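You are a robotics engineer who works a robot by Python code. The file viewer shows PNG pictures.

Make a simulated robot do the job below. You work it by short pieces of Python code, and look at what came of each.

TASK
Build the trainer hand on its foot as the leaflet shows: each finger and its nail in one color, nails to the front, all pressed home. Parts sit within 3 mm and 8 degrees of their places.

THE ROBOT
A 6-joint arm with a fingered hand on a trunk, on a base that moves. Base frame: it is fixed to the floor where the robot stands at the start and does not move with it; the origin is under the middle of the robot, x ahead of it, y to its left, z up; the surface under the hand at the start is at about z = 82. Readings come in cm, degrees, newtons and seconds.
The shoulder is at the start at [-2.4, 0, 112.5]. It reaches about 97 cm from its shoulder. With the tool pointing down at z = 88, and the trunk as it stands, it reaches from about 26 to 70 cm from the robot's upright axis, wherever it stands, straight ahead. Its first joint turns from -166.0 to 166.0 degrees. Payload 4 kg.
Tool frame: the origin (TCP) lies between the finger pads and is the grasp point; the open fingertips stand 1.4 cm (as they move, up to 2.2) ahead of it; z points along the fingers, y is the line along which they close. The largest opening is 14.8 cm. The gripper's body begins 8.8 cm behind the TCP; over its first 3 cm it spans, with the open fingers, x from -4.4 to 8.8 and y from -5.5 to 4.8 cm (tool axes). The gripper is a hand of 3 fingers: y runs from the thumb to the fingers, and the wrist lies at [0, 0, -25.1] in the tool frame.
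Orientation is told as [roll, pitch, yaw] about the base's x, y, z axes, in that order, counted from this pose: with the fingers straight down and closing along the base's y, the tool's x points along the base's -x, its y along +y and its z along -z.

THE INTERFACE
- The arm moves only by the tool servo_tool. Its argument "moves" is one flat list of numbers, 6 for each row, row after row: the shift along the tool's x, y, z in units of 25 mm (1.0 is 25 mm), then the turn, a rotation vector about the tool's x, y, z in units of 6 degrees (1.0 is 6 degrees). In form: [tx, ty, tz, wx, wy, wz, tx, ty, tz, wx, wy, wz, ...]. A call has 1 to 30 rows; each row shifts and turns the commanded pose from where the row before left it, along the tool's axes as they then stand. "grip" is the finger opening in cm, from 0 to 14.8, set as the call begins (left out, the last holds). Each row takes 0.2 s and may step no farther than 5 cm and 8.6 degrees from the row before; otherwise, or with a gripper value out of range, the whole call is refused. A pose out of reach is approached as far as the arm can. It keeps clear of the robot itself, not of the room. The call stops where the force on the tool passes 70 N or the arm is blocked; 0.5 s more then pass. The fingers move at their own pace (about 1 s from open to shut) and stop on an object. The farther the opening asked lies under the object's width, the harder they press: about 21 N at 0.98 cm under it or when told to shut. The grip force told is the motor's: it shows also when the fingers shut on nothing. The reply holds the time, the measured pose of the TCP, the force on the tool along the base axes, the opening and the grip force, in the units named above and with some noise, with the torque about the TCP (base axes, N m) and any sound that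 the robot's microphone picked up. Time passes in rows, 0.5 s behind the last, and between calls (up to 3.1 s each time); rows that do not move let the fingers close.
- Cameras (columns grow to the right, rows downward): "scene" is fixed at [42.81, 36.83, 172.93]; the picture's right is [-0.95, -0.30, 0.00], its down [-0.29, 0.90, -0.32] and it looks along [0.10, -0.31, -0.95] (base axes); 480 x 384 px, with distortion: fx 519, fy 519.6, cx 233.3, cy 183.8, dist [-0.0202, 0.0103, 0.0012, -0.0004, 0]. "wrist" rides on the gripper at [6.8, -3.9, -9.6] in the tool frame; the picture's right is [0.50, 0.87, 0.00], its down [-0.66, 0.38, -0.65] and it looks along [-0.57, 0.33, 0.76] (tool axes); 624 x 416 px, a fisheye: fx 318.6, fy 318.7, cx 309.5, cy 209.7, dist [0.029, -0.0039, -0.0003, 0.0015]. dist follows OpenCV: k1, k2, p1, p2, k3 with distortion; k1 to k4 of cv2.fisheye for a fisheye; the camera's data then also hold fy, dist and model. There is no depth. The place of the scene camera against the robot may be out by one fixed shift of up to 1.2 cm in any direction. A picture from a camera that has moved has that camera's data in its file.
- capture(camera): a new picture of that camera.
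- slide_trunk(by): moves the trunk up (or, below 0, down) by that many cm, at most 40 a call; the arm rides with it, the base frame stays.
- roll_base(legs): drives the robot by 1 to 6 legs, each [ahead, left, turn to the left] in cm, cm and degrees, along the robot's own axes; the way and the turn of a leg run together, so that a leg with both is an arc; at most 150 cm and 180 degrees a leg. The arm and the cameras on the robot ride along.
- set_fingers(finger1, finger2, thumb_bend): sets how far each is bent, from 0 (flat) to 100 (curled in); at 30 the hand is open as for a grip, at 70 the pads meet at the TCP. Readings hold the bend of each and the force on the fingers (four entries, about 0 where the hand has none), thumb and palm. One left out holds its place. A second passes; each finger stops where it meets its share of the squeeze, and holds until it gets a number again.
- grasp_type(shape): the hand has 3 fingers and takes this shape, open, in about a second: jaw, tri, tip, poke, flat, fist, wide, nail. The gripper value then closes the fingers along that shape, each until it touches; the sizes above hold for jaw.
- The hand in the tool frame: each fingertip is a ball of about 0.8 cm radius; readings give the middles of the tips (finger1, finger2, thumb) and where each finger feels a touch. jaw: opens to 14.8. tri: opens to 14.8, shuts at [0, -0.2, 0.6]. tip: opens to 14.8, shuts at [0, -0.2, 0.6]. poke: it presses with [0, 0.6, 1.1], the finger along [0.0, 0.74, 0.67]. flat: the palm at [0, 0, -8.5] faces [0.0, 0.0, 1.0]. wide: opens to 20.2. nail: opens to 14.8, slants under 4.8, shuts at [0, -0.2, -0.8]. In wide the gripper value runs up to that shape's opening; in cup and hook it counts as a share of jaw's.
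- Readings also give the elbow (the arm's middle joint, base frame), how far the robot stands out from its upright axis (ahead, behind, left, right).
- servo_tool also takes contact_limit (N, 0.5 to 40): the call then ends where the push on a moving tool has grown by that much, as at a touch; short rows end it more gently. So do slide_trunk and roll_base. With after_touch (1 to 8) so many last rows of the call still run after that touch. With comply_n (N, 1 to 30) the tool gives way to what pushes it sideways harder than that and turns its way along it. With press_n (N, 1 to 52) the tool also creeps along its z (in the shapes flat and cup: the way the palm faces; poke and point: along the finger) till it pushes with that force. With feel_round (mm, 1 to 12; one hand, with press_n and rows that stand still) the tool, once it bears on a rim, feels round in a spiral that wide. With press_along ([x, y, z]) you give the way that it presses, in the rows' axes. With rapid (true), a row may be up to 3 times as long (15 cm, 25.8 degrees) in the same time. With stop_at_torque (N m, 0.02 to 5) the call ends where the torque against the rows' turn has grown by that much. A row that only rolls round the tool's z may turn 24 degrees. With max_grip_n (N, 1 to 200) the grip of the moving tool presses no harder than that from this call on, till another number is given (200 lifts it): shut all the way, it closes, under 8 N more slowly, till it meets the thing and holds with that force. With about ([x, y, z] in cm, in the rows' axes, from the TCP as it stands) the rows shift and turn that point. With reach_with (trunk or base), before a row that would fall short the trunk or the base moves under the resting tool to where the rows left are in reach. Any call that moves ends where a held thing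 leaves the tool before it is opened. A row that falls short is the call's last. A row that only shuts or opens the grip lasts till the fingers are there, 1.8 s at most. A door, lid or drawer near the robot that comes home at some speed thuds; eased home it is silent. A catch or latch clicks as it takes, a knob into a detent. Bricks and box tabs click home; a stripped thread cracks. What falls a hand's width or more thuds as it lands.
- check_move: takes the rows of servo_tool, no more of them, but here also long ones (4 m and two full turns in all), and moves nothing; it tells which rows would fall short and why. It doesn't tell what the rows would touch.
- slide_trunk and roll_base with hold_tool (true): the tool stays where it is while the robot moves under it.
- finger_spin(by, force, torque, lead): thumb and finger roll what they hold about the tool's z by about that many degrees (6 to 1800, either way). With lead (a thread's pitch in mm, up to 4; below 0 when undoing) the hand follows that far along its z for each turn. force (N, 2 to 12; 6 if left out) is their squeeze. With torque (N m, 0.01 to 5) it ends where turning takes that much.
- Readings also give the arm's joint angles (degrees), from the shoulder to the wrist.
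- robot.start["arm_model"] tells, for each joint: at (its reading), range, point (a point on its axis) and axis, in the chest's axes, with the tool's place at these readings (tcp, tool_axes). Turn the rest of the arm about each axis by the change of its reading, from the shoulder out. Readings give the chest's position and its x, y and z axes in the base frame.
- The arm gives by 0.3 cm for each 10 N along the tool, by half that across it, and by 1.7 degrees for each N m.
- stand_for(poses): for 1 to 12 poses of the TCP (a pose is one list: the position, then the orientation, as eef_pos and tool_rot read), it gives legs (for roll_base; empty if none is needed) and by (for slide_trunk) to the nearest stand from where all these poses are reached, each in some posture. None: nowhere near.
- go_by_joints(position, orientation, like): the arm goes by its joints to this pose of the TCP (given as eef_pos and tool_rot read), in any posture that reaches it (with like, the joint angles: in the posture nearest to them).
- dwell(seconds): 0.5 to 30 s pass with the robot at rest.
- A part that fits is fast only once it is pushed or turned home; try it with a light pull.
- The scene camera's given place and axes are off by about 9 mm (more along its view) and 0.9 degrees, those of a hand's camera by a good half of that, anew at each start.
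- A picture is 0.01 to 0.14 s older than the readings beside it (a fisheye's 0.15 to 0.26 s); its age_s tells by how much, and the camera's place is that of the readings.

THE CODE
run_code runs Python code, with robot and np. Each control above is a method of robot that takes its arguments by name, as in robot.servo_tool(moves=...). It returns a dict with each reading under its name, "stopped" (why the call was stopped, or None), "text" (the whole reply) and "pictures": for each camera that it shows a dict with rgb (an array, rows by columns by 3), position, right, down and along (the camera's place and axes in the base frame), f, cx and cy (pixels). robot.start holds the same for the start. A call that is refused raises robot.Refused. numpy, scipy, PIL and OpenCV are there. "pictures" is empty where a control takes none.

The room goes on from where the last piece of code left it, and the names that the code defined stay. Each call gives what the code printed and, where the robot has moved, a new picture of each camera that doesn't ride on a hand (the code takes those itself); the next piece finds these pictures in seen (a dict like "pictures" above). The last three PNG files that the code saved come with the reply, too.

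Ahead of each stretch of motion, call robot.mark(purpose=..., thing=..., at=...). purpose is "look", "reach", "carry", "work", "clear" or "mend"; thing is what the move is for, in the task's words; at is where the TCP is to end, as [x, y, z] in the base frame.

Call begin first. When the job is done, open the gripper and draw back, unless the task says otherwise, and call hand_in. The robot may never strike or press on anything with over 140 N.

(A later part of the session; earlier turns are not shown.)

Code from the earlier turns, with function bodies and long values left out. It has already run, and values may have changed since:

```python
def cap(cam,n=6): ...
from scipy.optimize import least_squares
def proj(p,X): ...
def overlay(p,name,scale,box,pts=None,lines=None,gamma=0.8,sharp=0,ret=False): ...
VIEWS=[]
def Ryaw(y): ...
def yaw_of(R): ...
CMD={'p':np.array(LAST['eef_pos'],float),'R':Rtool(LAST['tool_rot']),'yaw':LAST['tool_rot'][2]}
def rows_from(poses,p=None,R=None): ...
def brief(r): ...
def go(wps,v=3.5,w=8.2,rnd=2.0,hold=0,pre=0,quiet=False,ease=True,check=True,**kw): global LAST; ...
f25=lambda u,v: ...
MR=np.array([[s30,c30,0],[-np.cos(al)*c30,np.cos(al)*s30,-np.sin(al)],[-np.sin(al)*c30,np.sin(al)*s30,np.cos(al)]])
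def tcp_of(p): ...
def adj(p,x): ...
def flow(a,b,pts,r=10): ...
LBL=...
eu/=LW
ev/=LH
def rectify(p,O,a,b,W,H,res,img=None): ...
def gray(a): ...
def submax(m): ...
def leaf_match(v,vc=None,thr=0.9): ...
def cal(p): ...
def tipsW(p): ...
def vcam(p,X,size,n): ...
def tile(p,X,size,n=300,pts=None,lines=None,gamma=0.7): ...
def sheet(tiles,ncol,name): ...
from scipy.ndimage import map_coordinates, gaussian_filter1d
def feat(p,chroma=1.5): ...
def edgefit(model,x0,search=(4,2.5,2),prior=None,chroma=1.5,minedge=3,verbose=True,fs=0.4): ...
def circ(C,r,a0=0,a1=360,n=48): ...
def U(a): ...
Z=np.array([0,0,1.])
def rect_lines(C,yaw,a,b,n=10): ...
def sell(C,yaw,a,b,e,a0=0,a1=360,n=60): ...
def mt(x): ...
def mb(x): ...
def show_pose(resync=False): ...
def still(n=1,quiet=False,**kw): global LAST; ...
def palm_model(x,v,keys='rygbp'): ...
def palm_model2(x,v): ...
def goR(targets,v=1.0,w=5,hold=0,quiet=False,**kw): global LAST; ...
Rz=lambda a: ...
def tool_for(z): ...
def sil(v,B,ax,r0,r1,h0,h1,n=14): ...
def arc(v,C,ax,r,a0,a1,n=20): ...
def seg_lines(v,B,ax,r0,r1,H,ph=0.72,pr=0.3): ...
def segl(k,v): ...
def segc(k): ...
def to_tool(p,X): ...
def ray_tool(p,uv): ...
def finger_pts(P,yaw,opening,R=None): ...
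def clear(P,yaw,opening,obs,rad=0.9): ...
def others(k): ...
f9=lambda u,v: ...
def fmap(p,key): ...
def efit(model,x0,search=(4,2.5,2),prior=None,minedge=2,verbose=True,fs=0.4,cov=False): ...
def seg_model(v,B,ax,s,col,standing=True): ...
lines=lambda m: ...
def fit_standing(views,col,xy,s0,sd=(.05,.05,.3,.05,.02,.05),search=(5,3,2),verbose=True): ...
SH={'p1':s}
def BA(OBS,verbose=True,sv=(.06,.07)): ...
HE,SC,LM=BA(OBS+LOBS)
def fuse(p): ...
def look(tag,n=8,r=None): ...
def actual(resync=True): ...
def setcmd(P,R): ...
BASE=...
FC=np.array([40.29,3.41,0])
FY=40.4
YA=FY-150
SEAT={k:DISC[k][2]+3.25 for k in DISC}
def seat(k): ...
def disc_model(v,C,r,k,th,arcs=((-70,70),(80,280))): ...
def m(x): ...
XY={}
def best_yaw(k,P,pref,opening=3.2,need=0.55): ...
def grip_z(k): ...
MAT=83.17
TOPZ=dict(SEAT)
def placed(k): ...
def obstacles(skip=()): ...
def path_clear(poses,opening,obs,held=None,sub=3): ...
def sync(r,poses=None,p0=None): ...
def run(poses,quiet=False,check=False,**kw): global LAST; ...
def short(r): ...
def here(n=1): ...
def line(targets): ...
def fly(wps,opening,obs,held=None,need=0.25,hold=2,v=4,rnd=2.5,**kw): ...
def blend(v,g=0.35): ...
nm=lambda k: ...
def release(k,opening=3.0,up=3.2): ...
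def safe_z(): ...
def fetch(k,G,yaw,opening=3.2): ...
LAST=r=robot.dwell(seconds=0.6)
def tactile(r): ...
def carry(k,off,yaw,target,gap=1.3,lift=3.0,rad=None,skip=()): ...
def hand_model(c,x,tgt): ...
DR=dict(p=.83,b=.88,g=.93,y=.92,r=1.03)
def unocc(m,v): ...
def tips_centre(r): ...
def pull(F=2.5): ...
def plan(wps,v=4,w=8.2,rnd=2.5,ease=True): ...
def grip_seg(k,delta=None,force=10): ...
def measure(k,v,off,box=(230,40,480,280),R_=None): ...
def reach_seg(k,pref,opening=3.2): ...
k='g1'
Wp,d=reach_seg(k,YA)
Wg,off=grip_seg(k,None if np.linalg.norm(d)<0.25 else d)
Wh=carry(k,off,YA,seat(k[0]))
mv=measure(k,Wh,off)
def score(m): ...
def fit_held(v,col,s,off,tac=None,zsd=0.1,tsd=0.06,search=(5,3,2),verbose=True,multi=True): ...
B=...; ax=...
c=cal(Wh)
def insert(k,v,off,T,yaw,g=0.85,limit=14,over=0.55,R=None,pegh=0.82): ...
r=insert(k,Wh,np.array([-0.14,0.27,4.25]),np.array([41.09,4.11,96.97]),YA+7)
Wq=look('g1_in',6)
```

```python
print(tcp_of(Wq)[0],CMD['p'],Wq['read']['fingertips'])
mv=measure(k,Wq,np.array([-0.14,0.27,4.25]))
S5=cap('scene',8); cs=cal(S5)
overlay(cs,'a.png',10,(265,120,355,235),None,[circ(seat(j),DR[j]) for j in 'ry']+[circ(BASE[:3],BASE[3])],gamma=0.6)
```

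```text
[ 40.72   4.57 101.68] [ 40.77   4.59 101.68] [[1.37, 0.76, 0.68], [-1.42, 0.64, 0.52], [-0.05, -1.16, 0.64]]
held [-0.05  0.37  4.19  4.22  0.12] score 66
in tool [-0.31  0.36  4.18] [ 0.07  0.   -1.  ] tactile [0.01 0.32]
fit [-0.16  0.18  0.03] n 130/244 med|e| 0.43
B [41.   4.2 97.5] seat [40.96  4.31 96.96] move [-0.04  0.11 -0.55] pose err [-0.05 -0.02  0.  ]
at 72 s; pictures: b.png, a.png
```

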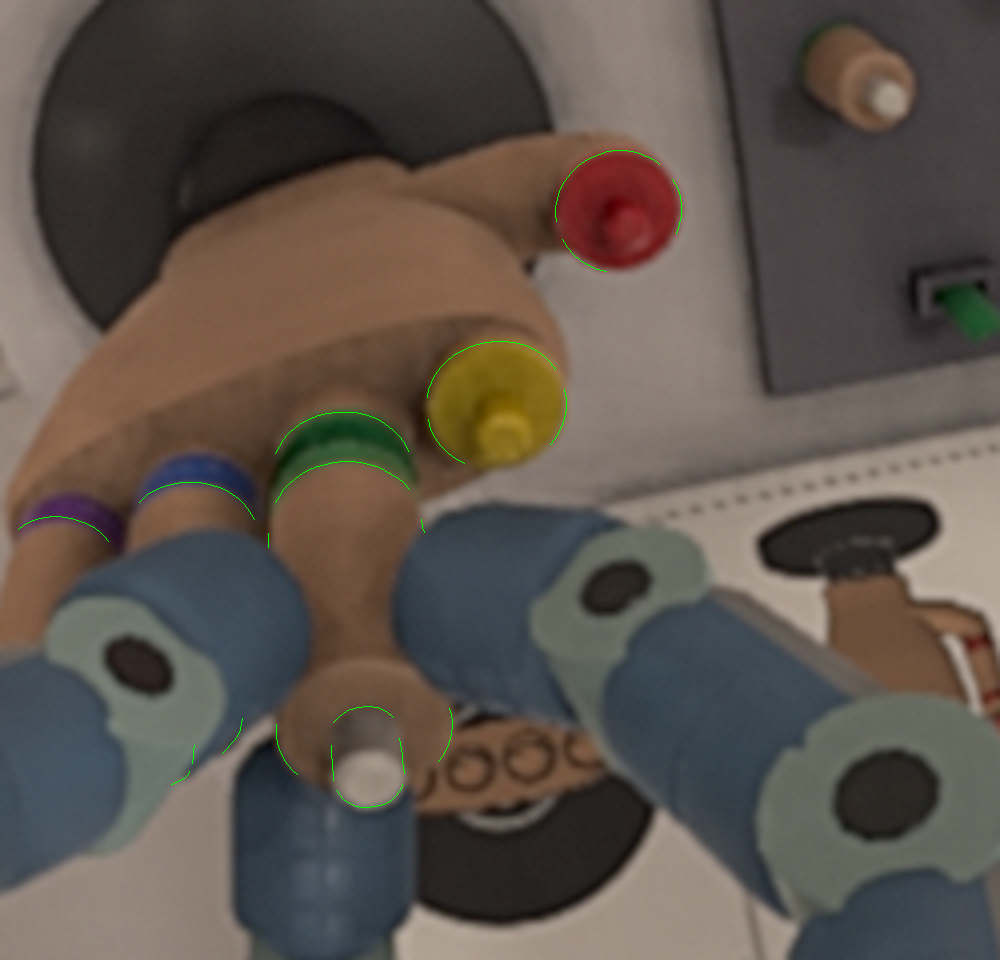

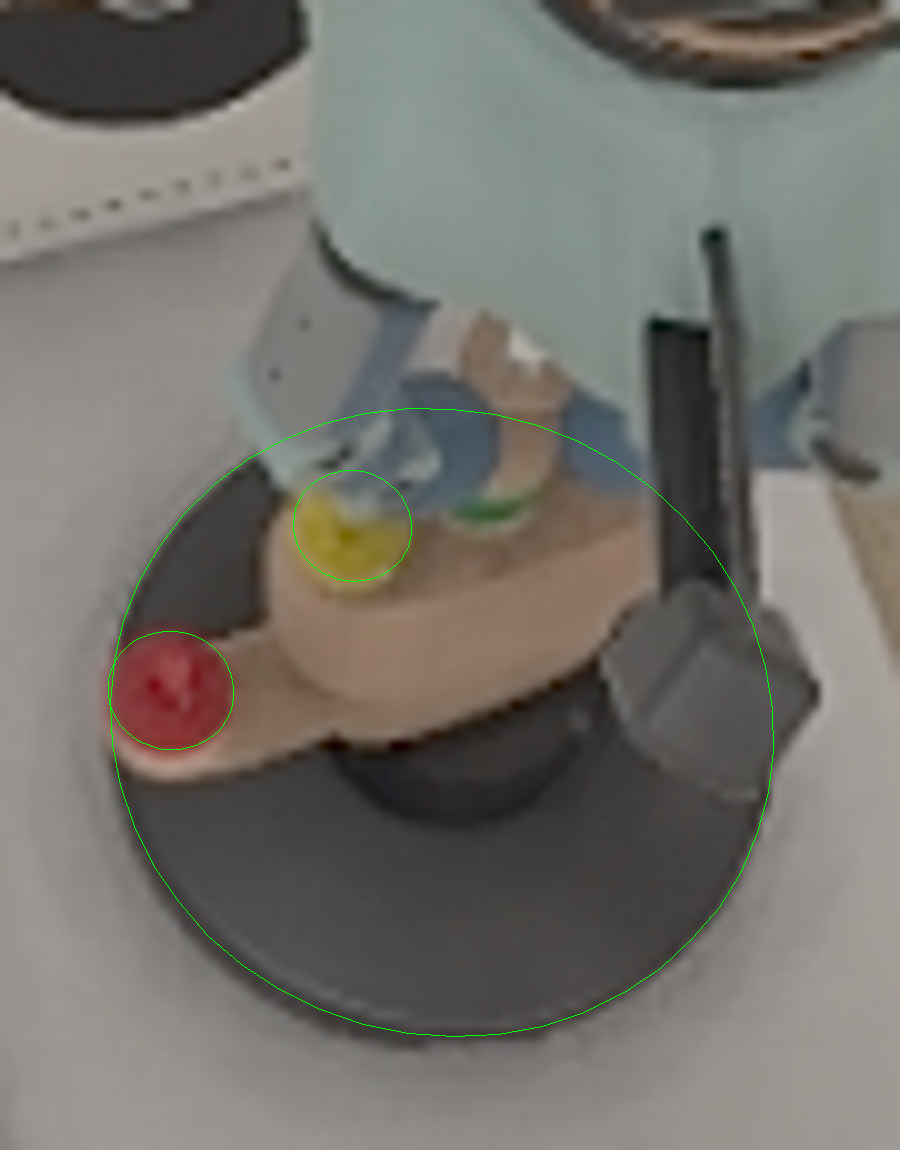

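```python
q=CMD['p']+np.array([-0.03,-0.17,0])
r=run(line([(q,CMD['R'],0.3),(q-Z*1.1,CMD['R'],0.22)]),contact_limit=17)
show_pose()
if 'snap' in r['text']: pull()
```

```text
t 73.3 [40.71, 4.38, 100.96] [0.2, 0.1, -102.8] F [0.1, -1.5, 11.2] open 1.11 ff [14.1, 14.6, 4.9]  | touch: [[0.94, 0.59, 0.55], [-0.85, 0.6, 0.44], [0.01, -0.55, 0.61]] | heard: snap
tcp [ 40.68   4.34 100.98] [   0.09   -0.02 -102.82]
t 75.0 [40.79, 4.28, 101.08] [0.0, 0.1, -102.8] F [0.0, 0.0, -3.6] open 1.0 ff [11.8, 11.6, 3.7]  | mean force: [0.06, -0.5, -3.8] | touch: [[0.83, 0.59, 0.72], [-1.0, 0.64, 0.6], [-0.02, -0.54, 0.58]]
at 75 s; pictures: scene
```

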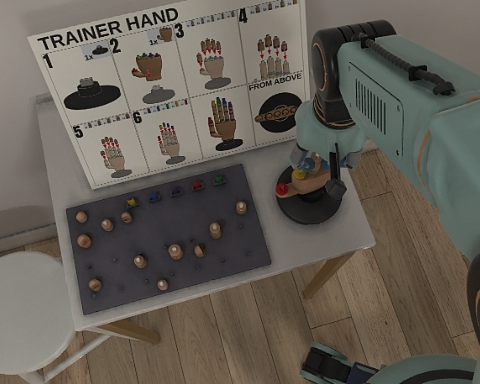

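```python
def grip_seg(k,delta=None,force=10):
    if delta is not None and np.linalg.norm(delta[:2])>0.15: run(line([(CMD['p']+np.r_[delta[:2],0],CMD['R'],1)]),quiet=True)
    run(here(1),grip=0,max_grip_n=force,quiet=True); run(here(2))
    v=look(k+'_grip',8); P,R=tcp_of(v); tc=tactile(v['read']); 
    if tc is None or not 0.6<tc[2]<1.25: raise RuntimeError('no even grip')
    tc=(tc[:2]+tips_centre(v['read']))/2
    B,ax=fit_held(v,k[0],SH[k],np.array([0,0,P[2]-MAT-0.03]),tc,0.08,multi=False); off=to_tool(v,B); print('in tool',off,R.T@ax,'tactile centre',tc)
    blend(v,0.4); return v,off
def measure(k,v,off,box=(230,40,480,280)):
    c=cal(v); P,R=tcp_of(v); tc=(tactile(v['read'])[:2]+tips_centre(v['read']))/2
    B,ax=fit_held(v,k[0],SH[k],off,tc,0.1); print('in tool',to_tool(v,B),R.T@ax,'tactile',tc)
    ws=unocc(hand_model(c,np.zeros(3),k[0]),v); m=lambda x:[it[:4]+(w,) for it,w in zip(hand_model(c,x,k[0]),ws)]
    x=efit(m,[0,0,0],search=(3,2,1.5),prior=lambda x:x/np.array([.15,.15,.06])*0.8)
    T=seat(k[0])+x; print('B',B,'seat',T,'move',T-B,'pose err',P-CMD['p'])
    overlay(c,'b.png',4,box,None,lines(seg_model(c,B,ax,SH[k],k[0],False))+[it[1][it[4]>0] for it in m(x) if (it[4]>0).sum()>1],sharp=1)
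    return to_tool(v,B),T
placed('g1'); release('g1')
k='y1'; Wp,d=reach_seg(k,YA)
```

```text
t 77.3 [40.83, 4.32, 104.58] [0.0, 0.1, -102.8] F [-0.2, 0.4, 0.3] open 3.05 ff [0.1, 0.1, 0.0]  | 
yaw -109.6 (0.72, 'y3')
clearance (0.72, 'y3', array([53.9, 15.8, 86.9])) rows 11
t 80.0 [53.75, 15.62, 86.8] [-0.3, -0.2, -109.4] F [0.4, 0.1, 0.4] open 3.23 ff [0.0, 0.1, 0.0]  | mean force: [-0.03, 0.09, -0.31]
pose err [-0.17 -0.17 -0.05] [ 0.22 -0.21 -0.17]
fit [53.82 15.8   0.93  0.87  4.    0.81  0.34  0.53] n 104/104 med|e| 0.20
offset from tcp [0.12 0.18] from map [-0.04  0.01]
at 80 s; pictures: scene, a.png
```

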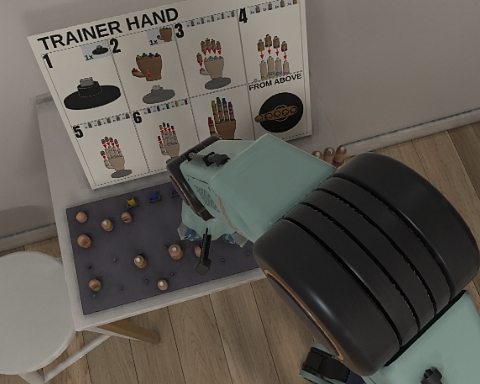

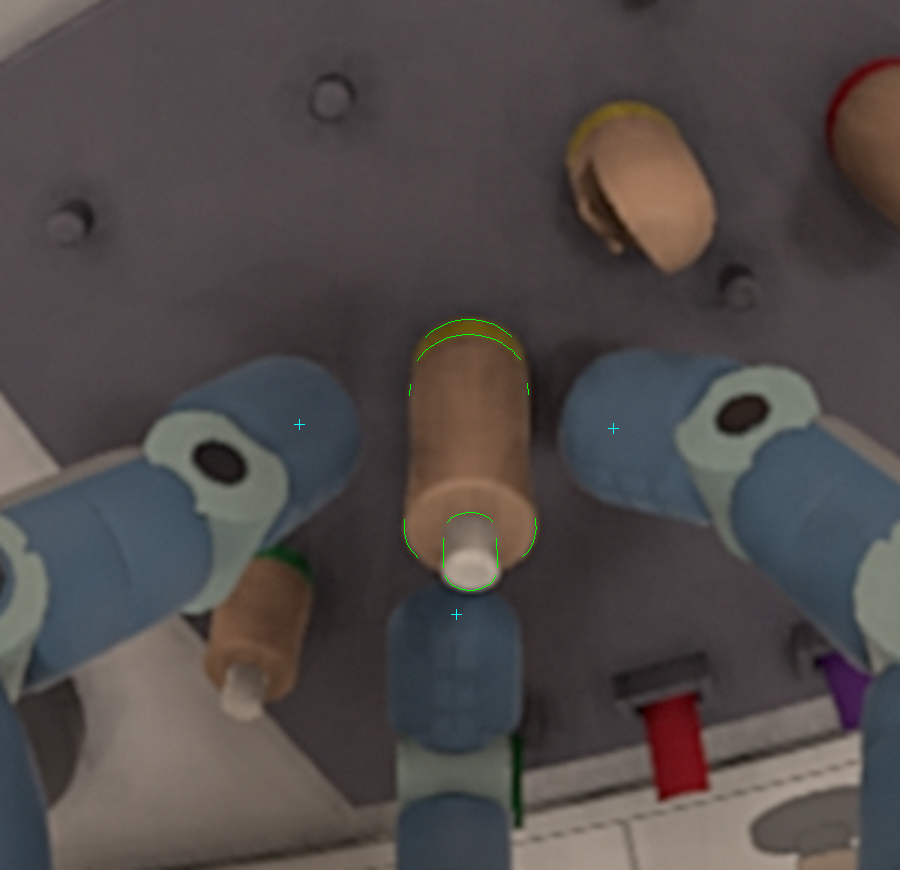

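```python
Wg,off=grip_seg(k,d*0.85)
Wh=carry(k,off,YA,seat(k[0]),gap=1.35)
off,T=measure(k,Wh,off)
for y in (YA-5,YA,YA+5): print('finger clearance at home',y,clear(T-Ryaw(y)@off,y,1.4,obstacles(skip=(k,)),0.8))
print(LAST['fingertips'])
```

```text
t 82.4 [53.84, 15.68, 86.86] [-0.3, -0.2, -109.4] F [0.0, 1.1, 0.1] open 1.26 ff [7.3, 6.2, 6.3]  | mean force: [0.08, 0.22, -0.18] | touch: [[0.82, 0.4, 0.57], [-0.68, 0.46, 0.49], [0.06, -0.87, 0.59]]
held [-0.   -0.03  3.64 -0.72 -0.07] score 69
in tool [ 0.03 -0.02  3.64] [-0.01 -0.   -1.  ] tactile centre [ 0.05 -0.02]
pose err [ 0.   -0.26  0.03] [ 0.18 -0.19 -0.14]
clearance (0.11, 'Fg', array([ 42.8,   5.5, 102.1])) rows 14
t 85.7 [42.89, 5.66, 101.3] [0.1, 0.1, -109.8] F [0.4, 0.0, -0.9] open 1.36 ff [7.0, 5.9, 7.0]  | mean force: [-0.28, 0.16, -0.78] | touch: [[0.87, 0.36, 0.55], [-0.74, 0.42, 0.65], [-0.02, -0.89, 0.66]]
held [ 0.   -0.01  3.62  1.78  1.35] score 70
in tool [-0.09 -0.08  3.61] [ 0.03  0.02 -1.  ] tactile [0.05 0.03]
fit [-0.02  0.13  0.03] n 100/288 med|e| 0.32
B [42.6   5.53 97.68] seat [42.78  5.68 96.56] move [ 0.18  0.15 -1.12] pose err [-0.11  0.07 -0.22]
finger clearance at home -114.6 (0.19, 'Fg')
finger clearance at home -109.6 (0.31, 'Fg')
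finger clearance at home -104.6 (0.31, 'Fg')
[[1.34, 0.69, 0.71], [-1.24, 0.68, 0.52], [0.05, -1.38, 0.51]]
at 86 s; pictures: scene, b.png
```

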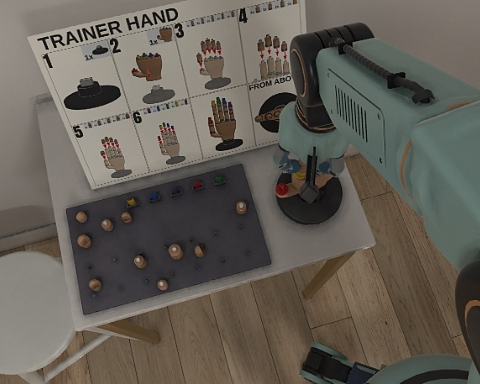

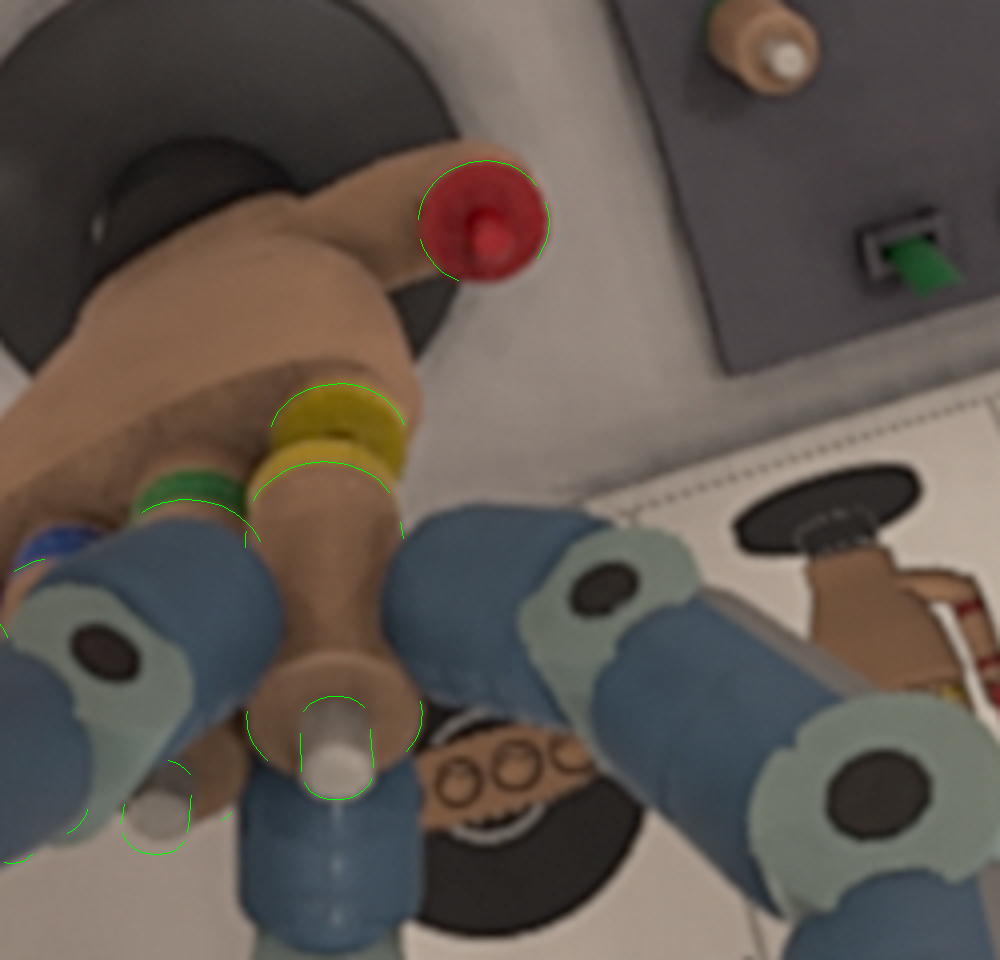

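```python
r=insert(k,Wh,off*[0.7,0.7,1],T,YA+1,limit=17,over=0.6)
if 'snap' in r['text']: pull()
```

```text
t 87.9 [42.85, 5.89, 100.74] [-0.1, 0.1, -108.9] F [0.0, 0.1, 4.2] open 1.43 ff [10.7, 9.5, 9.7] STOP stopped in row 8: the force on the tool changed by as much a | touch: [[0.82, 0.36, 0.48], [-0.71, 0.4, 0.51], [0.12, -0.89, 0.58]]
z over expected home 0.53
at 88 s; pictures: scene
```

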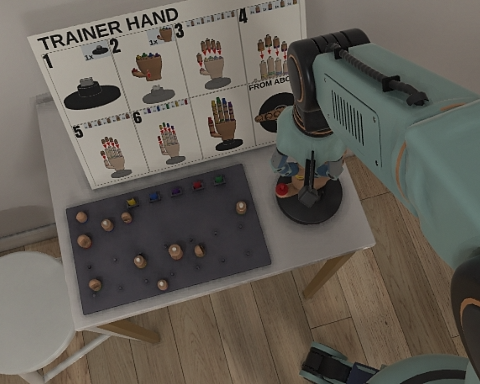

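```python
Wq=look('y1_in',8); print(tcp_of(Wq)[0],CMD['p'],T-Ryaw(YA+1)@(off*[.7,.7,1]))
off2,T2=measure(k,Wq,off,box=(250,70,400,260))
overlay(cal(Wq),'a.png',8,(260,110,380,260),None,None,sharp=1)
```

```text
[ 42.82   5.89 100.71] [ 42.94   5.66 100.71] [ 42.85   5.73 100.17]
held [-0.02 -0.04  3.51  2.59 -0.03] score 70
in tool [-0.15 -0.04  3.51] [ 0.05 -0.   -1.  ] tactile [ 0.05 -0.06]
fit [-0.05  0.16 -0.04] n 112/288 med|e| 0.41
B [42.74  5.76 97.2 ] seat [42.75  5.71 96.49] move [ 0.01 -0.05 -0.7 ] pose err [-0.12  0.23  0.  ]
at 88 s; pictures: b.png, a.png
```

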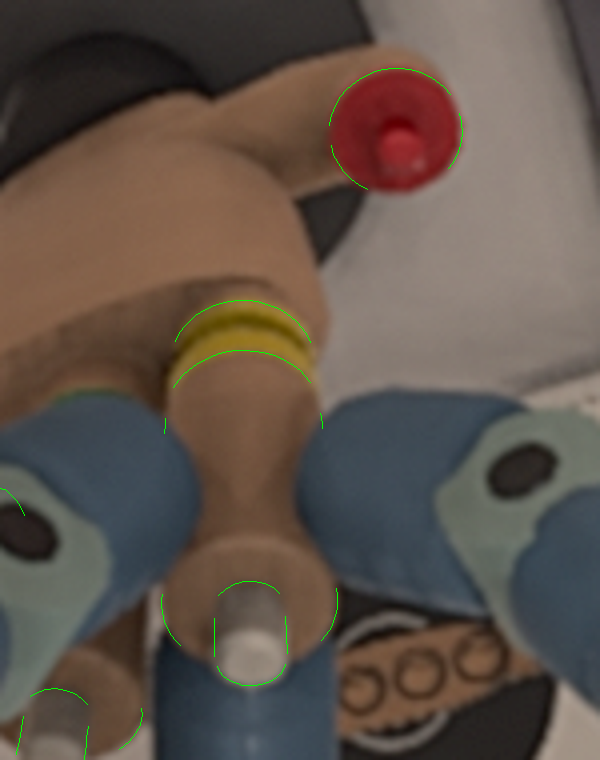

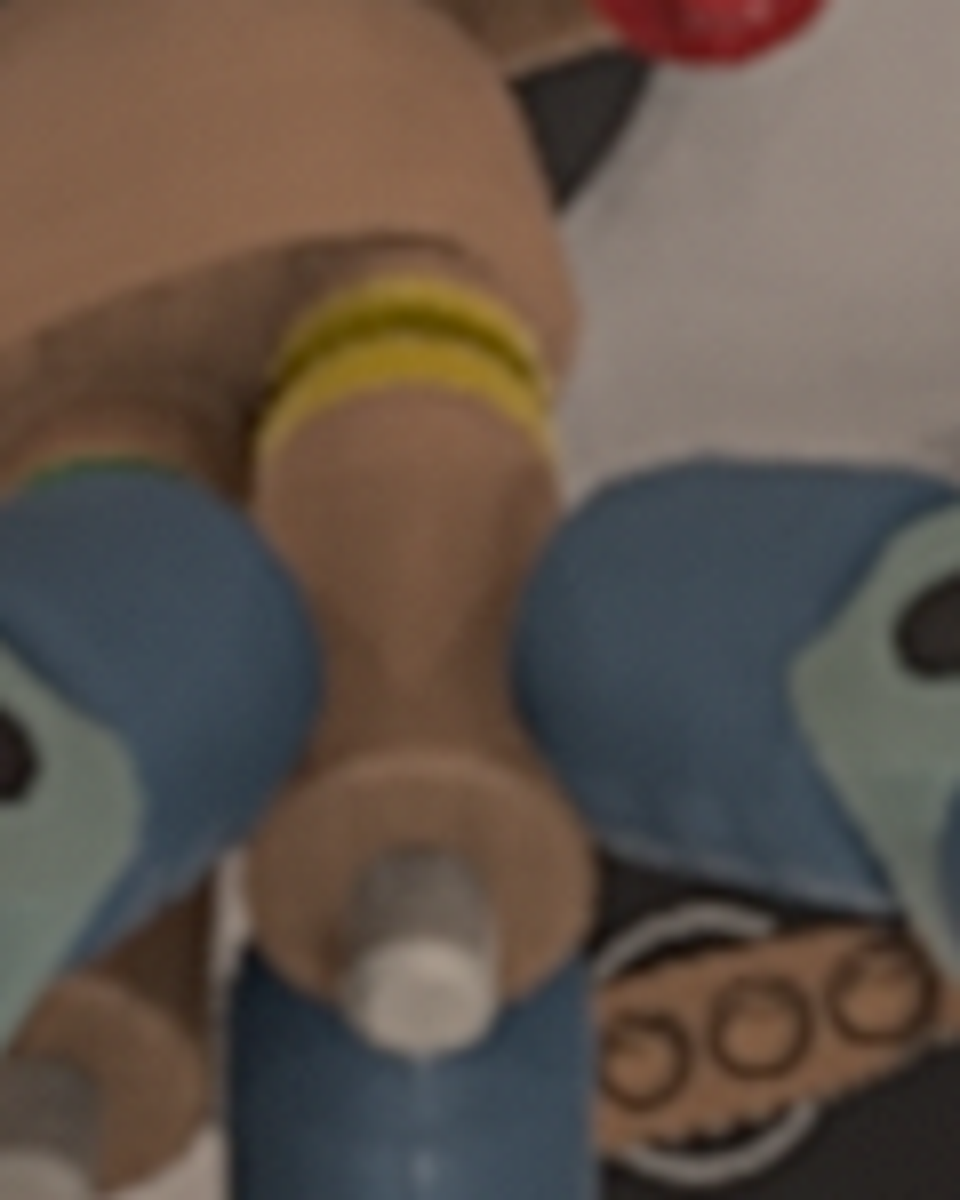

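```python
q=CMD['p']+np.array([0,-0.18,0])
r=run(line([(q,CMD['R'],0.3),(q-Z*1.15,CMD['R'],0.22)]),contact_limit=17)
show_pose()
if 'snap' in r['text']: pull(); show_pose(); print(tactile(0),tips_centre(LAST))
```

```text
t 89.7 [42.79, 5.5, 99.94] [-0.1, 0.1, -108.9] F [-0.3, -0.6, 10.5] open 1.52 ff [12.1, 10.4, 11.8]  | touch: [[0.79, 0.4, 0.5], [-0.63, 0.38, 0.56], [0.18, -0.93, 0.51]] | heard: snap
tcp [42.8   5.49 99.91] [  -0.03    0.02 -108.97]
t 90.9 [42.9, 5.42, 100.04] [-0.2, 0.1, -108.9] F [-1.1, 2.2, -3.8] open 1.44 ff [8.6, 7.3, 8.7]  | mean force: [-0.76, 1.1, -3.33] | touch: [[0.79, 0.37, 0.61], [-0.74, 0.35, 0.55], [0.14, -0.92, 0.65]]
tcp [ 42.9    5.49 100.04] [  -0.11    0.1  -108.89]
[ 0.03 -0.06  0.87] [ 0.06 -0.06]
at 91 s; pictures: scene
```

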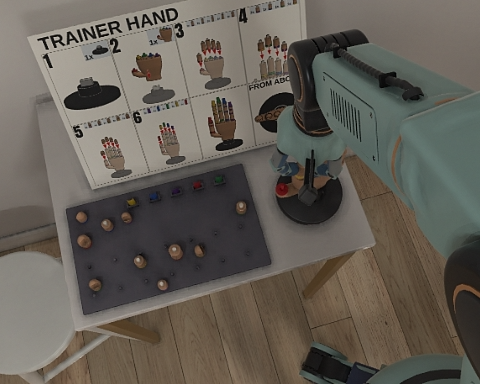

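```python
Wq=look('y1_home',8); off2,T2=measure(k,Wq,off2,box=(150,40,420,280))
for v in VIEWS[-14:]:
    o=leaf_match(v,thr=0.86)
    if len(o)>=3 and all(q[1] in LM for q in o):
        c=cal(v); X=np.array([LM[q[1]] for q in o]); uv=np.array([q[2] for q in o])
        s_=least_squares(lambda x:np.r_[(proj(c,X+x)-uv).ravel()/.3,x/.15],np.zeros(3)); print(v['tag'],len(o),'world seems shifted by',s_.x)
```

```text
held [ 0.04 -0.06  3.55  0.54  0.47] score 69
in tool [ 0.01 -0.08  3.55] [ 0.01  0.01 -1.  ] tactile [ 0.05 -0.06]
fit [ 0.02  0.1  -0.01] n 117/288 med|e| 0.31
B [42.82  5.54 96.49] seat [42.82  5.65 96.52] move [-0.    0.11  0.03] pose err [-0.05  0.01 -0.24]
p1_pressed 6 world seems shifted by [-0.04  0.09 -0.27]
g1_in 16 world seems shifted by [-0.14  0.2   0.01]
y1_in 14 world seems shifted by [-0.07  0.14  0.02]
y1_home 13 world seems shifted by [0.01 0.09 0.04]
at 91 s; pictures: b.png
```

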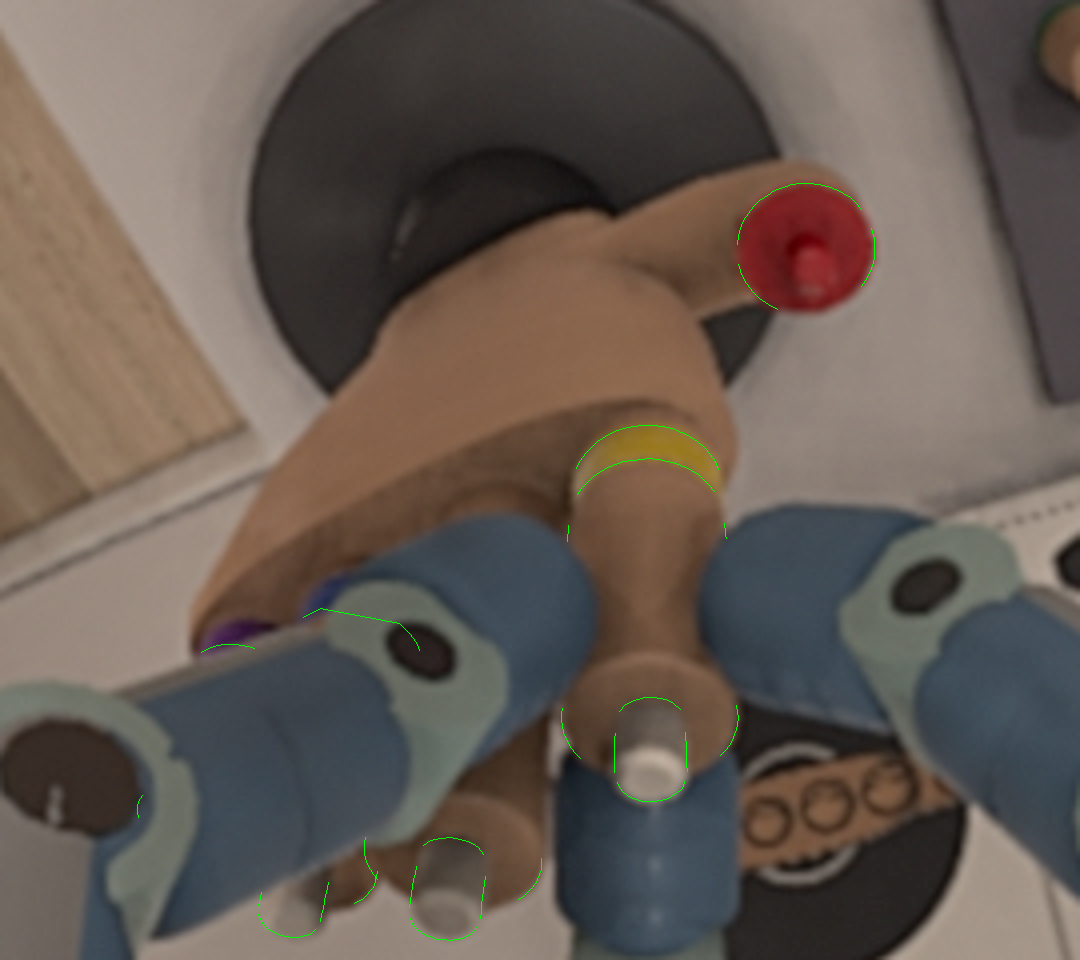

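```python
dHE=MR@np.array([-0.078,0.045,0]); HE[:3]+=dHE
for v in VIEWS:
    if 'dv' in v: v['dv'][:3]-=dHE
placed('y1'); release('y1')
k='r1'; Wp,d=reach_seg(k,YA,3.5)
```

```text
t 93.0 [42.85, 5.52, 103.32] [0.1, 0.0, -108.9] F [0.5, -0.5, -0.3] open 3.08 ff [0.1, 0.0, 0.1]  | 
yaw -109.6 (0.93, 'y3')
clearance (0.93, 'y3', array([59.1, 21.4, 86.2])) rows 13
t 96.2 [59.07, 21.46, 85.99] [0.0, -0.1, -109.8] F [0.4, 0.6, -0.1] open 3.55 ff [0.0, 0.0, 0.1]  | mean force: [-0.12, 0.08, -0.04]
pose err [-0.07  0.09 -0.17] [ 0.01 -0.1   0.3 ]
fit [59.11 21.31  1.05  0.99  3.4   0.81  0.33  0.51] n 104/104 med|e| 0.12
offset from tcp [ 0.1  -0.17] from map [ 0.03 -0.08]
at 96 s; pictures: scene, a.png
```

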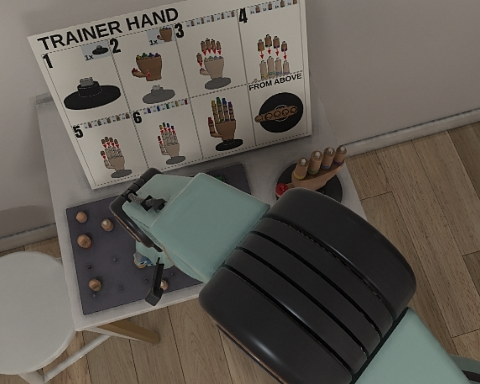

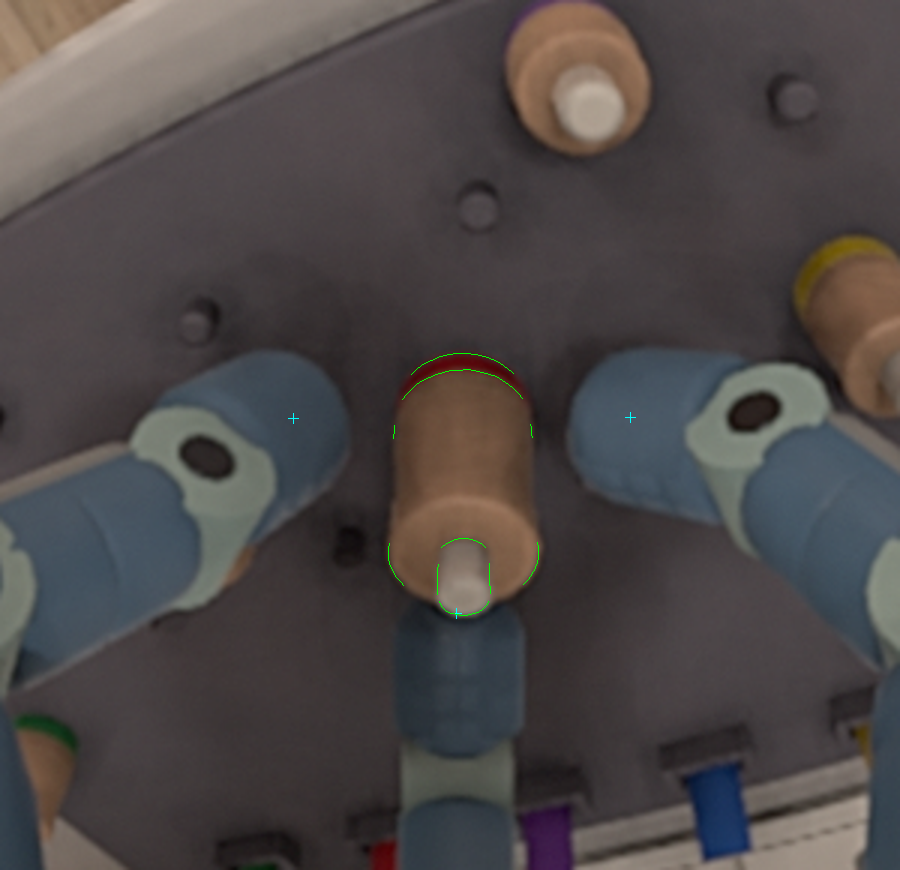

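```python
def carry(k,off,yaw,target,gap=1.35,lift=3.0,rad=None,skip=(),zs=None,need=0.05,s1=None):
    Hv=target+Z*gap-Ryaw(yaw)@off; robot.mark(purpose='carry',thing=nm(k),at=(Hv-Z*gap).tolist())
    p=CMD['p']; y0=CMD['yaw']; zs=zs or max(max(TOPZ.values())+0.85+max(off[2],1.4)+0.7,Hv[2]+1.5)
    d=(Hv-p)*[1,1,0]; L=np.linalg.norm(d); d/=L; s1=s1 or min(max(10.5-(Hv-FC)@U(FY),2.5),L*0.7)
    b=np.r_[Hv[:2],zs]-d*s1; c=np.r_[Hv[:2],zs]
    wps=[(p+Z*(lift+2),y0),(b,yaw+(y0-yaw)*min(s1/L,.15)),(c,yaw),(Hv,yaw)]
    fly(wps,max(LAST['opening'],0.5)+.3,obstacles(skip=(k,)+tuple(skip)),held=(off[2],rad or SH[k][0]),need=need,v=3.6,rnd=2)
    return look(k+'_hover',8)
Wg,off=grip_seg(k,d*0.85)
Wh=carry(k,off,YA,seat(k[0]),zs=98.0,s1=3.0)
off,T=measure(k,Wh,off,box=(100,40,420,320))
for y in (YA-5,YA,YA+5): print('finger clearance at home',y,clear(T-Ryaw(y)@off,y,1.6,obstacles(skip=(k,)),0.8))
```

```text
t 98.1 [59.08, 21.46, 86.0] [0.0, -0.1, -109.8] F [0.1, -0.4, -0.1] open 1.71 ff [7.8, 8.4, 7.7]  | mean force: [0.17, 0.07, 0.05] | touch: [[0.85, 0.63, 0.48], [-0.94, 0.5, 0.64], [0.12, -0.94, 0.49]]
held [-0.04  0.16  2.77 -1.06  1.1 ] score 64
in tool [0.   0.12 2.77] [-0.02  0.02 -1.  ] tactile centre [-0.03  0.14]
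pose err [-0.04  0.06 -0.1 ] [ 0.   -0.07  0.19]
clearance (0.27, 'palm4', array([44.7,  7.3, 96.6])) rows 12
t 101.0 [44.7, 7.03, 95.68] [0.0, 0.0, -109.5] F [-0.1, -0.1, -0.1] open 1.71 ff [8.0, 8.4, 7.8]  | mean force: [0.14, -0.13, -0.5] | touch: [[0.9, 0.64, 0.47], [-0.9, 0.54, 0.58], [0.12, -0.91, 0.47]]
held [-0.1   0.19  2.88 -1.49  1.16] score 59
in tool [-0.04  0.14  2.87] [-0.03  0.02 -1.  ] tactile [-0.01  0.16]
fit [-0.02 -0.05  0.07] n 89/332 med|e| 0.51
B [44.78  6.99 92.84] seat [44.84  7.25 91.77] move [ 0.06  0.26 -1.07] pose err [-0.08 -0.26 -0.11]
finger clearance at home -114.6 (0.2, 'palm4')
finger clearance at home -109.6 (0.35, 'palm4')
finger clearance at home -104.6 (0.31, 'palm4')
at 101 s; pictures: scene, b.png
```

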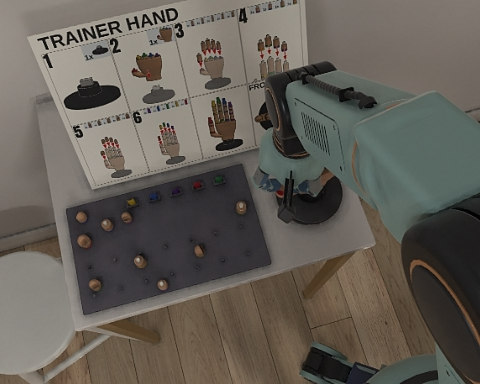

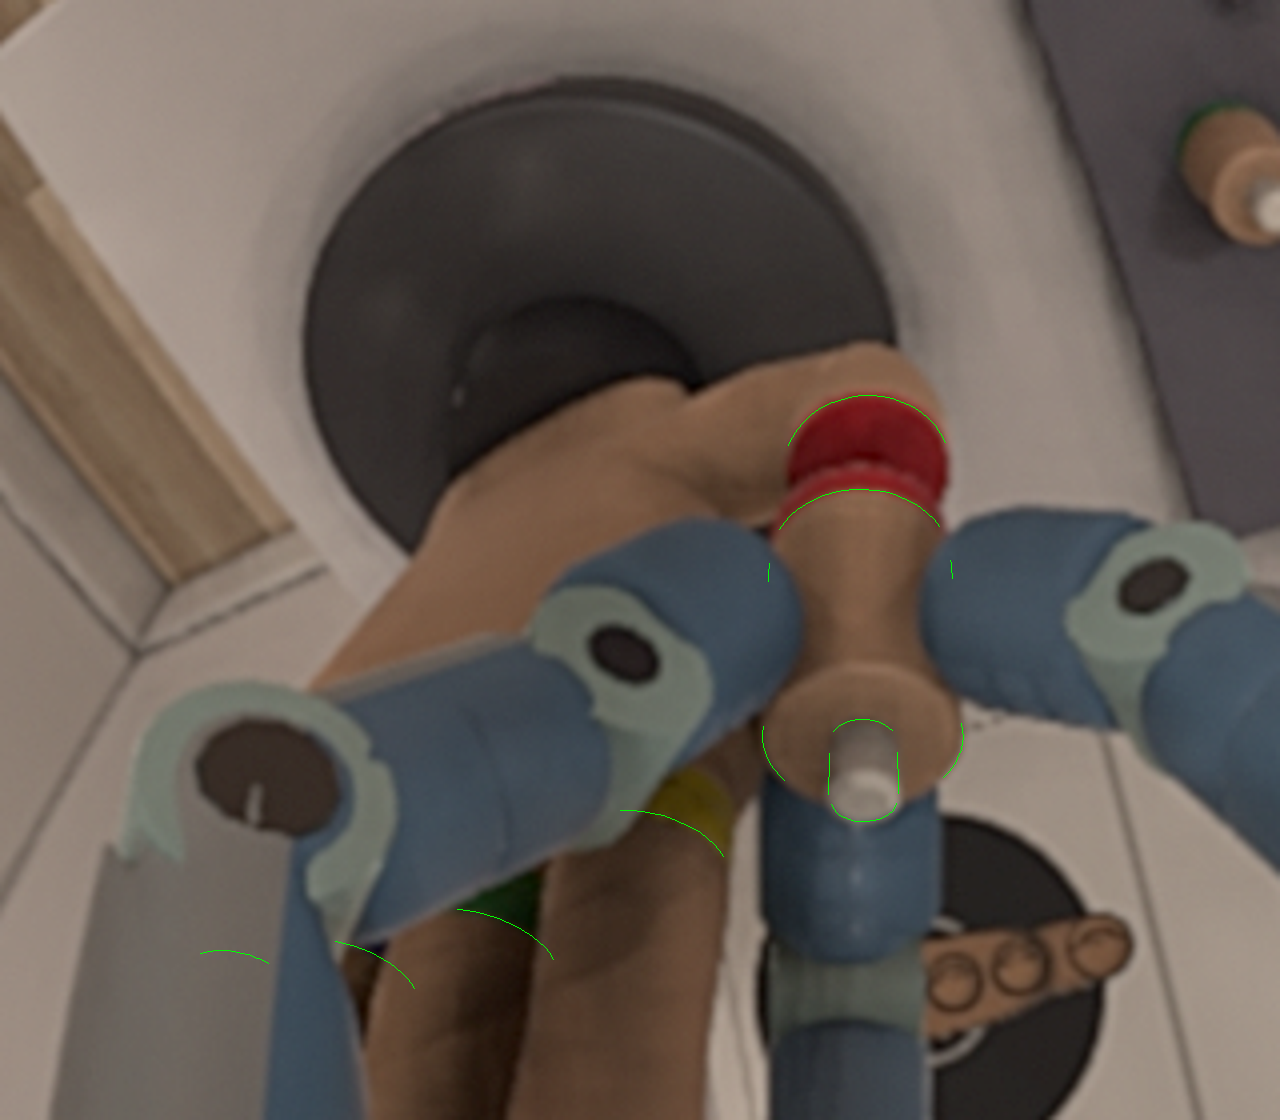

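```python
r=insert(k,Wh,off,T,YA,g=0.6,limit=14,over=0.6)
if 'snap' in r['text']: pull(); show_pose(); print(tactile(0),tips_centre(LAST))
```

```text
t 102.9 [44.81, 7.39, 94.33] [0.1, -0.1, -109.4] F [-0.3, -0.5, 6.1] open 1.75 ff [9.1, 10.0, 9.5]  | touch: [[0.87, 0.48, 0.55], [-0.82, 0.48, 0.6], [0.06, -0.92, 0.44]] | heard: snap
z over expected home -0.30
t 104.1 [44.69, 7.36, 94.48] [0.0, 0.0, -109.5] F [0.5, 0.9, -2.5] open 1.62 ff [7.9, 7.8, 7.6]  | mean force: [0.25, -0.63, -3.48] | touch: [[0.91, 0.48, 0.61], [-0.96, 0.45, 0.64], [0.15, -0.91, 0.62]]
tcp [44.76  7.35 94.46] [  -0.02    0.14 -109.54]
[-0.02  0.09  1.01] [0.08 0.13]
at 104 s; pictures: scene
```

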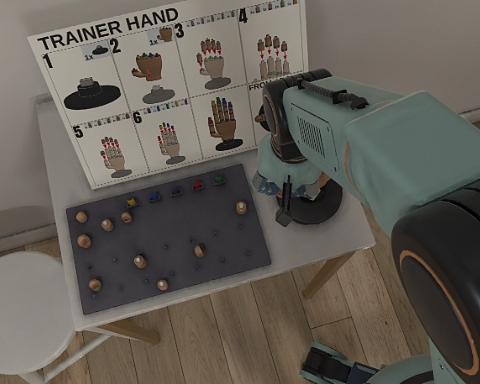

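```python
ang=np.radians(np.arange(0,360,15))
BODY=np.concatenate([np.stack([4.9*np.cos(ang),4.9*np.sin(ang),np.full(24,z)],1) for z in (-9.3,-11,-14)]+[np.stack([r_*np.cos(ang),r_*np.sin(ang),np.full(24,-8.5)],1) for r_ in (0.5,1.5,2.5,3.5,4.3)])
CAMP=np.array([[7.6,-4.4,-10.6],[6,-3.5,-13]])
LN=np.cross(eu,ev); LN*=np.sign(LN[2])
def clear(P,yaw,opening,obs,rad=0.9):
    P=np.array(P,float); R=Ryaw(yaw); Q=np.concatenate([finger_pts(P,yaw,opening),BODY@R.T+P,CAMP@R.T+P]); rr=np.r_[np.full(90,rad),np.zeros(len(BODY)),2.2,1.5]
    best=(round(float(((Q-LBL)@LN-rr).min()),2),'leaflet')
    for k,(x,y,r,z1) in obs.items():
        d=(np.hypot(np.maximum(np.hypot(Q[:,0]-x,Q[:,1]-y)-r,0),np.maximum(Q[:,2]-z1,0))-rr).min()
        if d<best[0]: best=(round(float(d),2),k)
    return best
def fetch(k,G,yaw,opening=3.2,zs=None,s1=None,need=0.25,zc=None):
    robot.mark(purpose='reach',thing=nm(k),at=G.tolist())
    p=CMD['p']; zs=zs or max(safe_z(),p[2]); d=(G-p)*[1,1,0]; L=np.linalg.norm(d); d/=L; y0=CMD['yaw']
    s1=s1 or min(max(11-(p-FC)@U(FY),3),L*0.75)
    a=np.r_[p[:2],zs]; b=a+d*s1; c=np.r_[G[:2],zc or max(G[2]+5,91.0)]
    wps=([(a,y0)] if zs-p[2]>0.5 else [])+[(b,y0+(yaw-y0)*min(s1/L,.3)),(c,yaw),(G,yaw)]
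    r=fly(wps,opening,obstacles(skip=(k,)),need=need,grip=opening)
    v=look(k+'_pre',8); blend(v); return v
def best_yaw(k,P,pref,opening=3.2,need=0.55):
    ob=obstacles(skip=(k,)); c=[(abs(y-pref),y,clear(P,y,opening,ob)) for y in np.arange(pref-60,pref+61,5)]
    ok=[t for t in c if t[2][0]>=need]
    return (min(ok) if ok else max(c,key=lambda t:t[2][0]))[1:]
def reach_seg(k,pref,opening=3.2,**kw):
    G=np.r_[XY[k],grip_z(k)]; yp,cl=best_yaw(k,G,pref,opening,0.6); print('yaw',yp,cl)
    v=fetch(k,G,yp,opening,**kw)
    xy,s=fit_standing([v],k[0],XY[k],SH[k],sd=(.03,.03,.1,.02,.01,.03),search=(5,2.5,2))
    d=xy-tcp_of(v)[0][:2]; print('offset from tcp',d,'from map',xy-XY[k]); XY[k]=xy; SH[k]=s
    overlay(cal(v),'a.png',3,(160,40,460,330),tipsW(v),lines(seg_model(cal(v),np.r_[xy,MAT],Z,s,k[0])),sharp=1)
    return v,d*0.9
SEAT['r']=TOPZ['r']=91.65
placed('r1'); release('r1',opening=3.2,up=3.6)
k='g2'; Wp,d=reach_seg(k,YA,3.2,zs=CMD['p'][2],s1=4.5,zc=96.5)
```

```text
t 106.4 [44.74, 7.48, 98.22] [0.0, 0.0, -109.5] F [1.0, 0.2, -0.2] open 3.2 ff [0.0, 0.0, 0.0]  | 
yaw -109.6 (0.86, 'Fr')
clearance (0.86, 'Fr', array([50.9, 10.4, 85.8])) rows 9
t 108.7 [50.75, 10.45, 85.58] [0.0, 0.0, -109.5] F [0.8, 0.8, 0.7] open 3.2 ff [0.1, 0.0, 0.0]  | mean force: [0.25, -0.27, -0.06]
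pose err [-0.22  0.09  0.1 ] [ 0.03  0.07 -0.11]
fit [50.83 10.29  0.91  0.86  2.61  0.81  0.35  0.51] n 104/104 med|e| 0.17
offset from tcp [ 0.14 -0.15] from map [-0.07 -0.06]
at 109 s; pictures: scene, a.png
```

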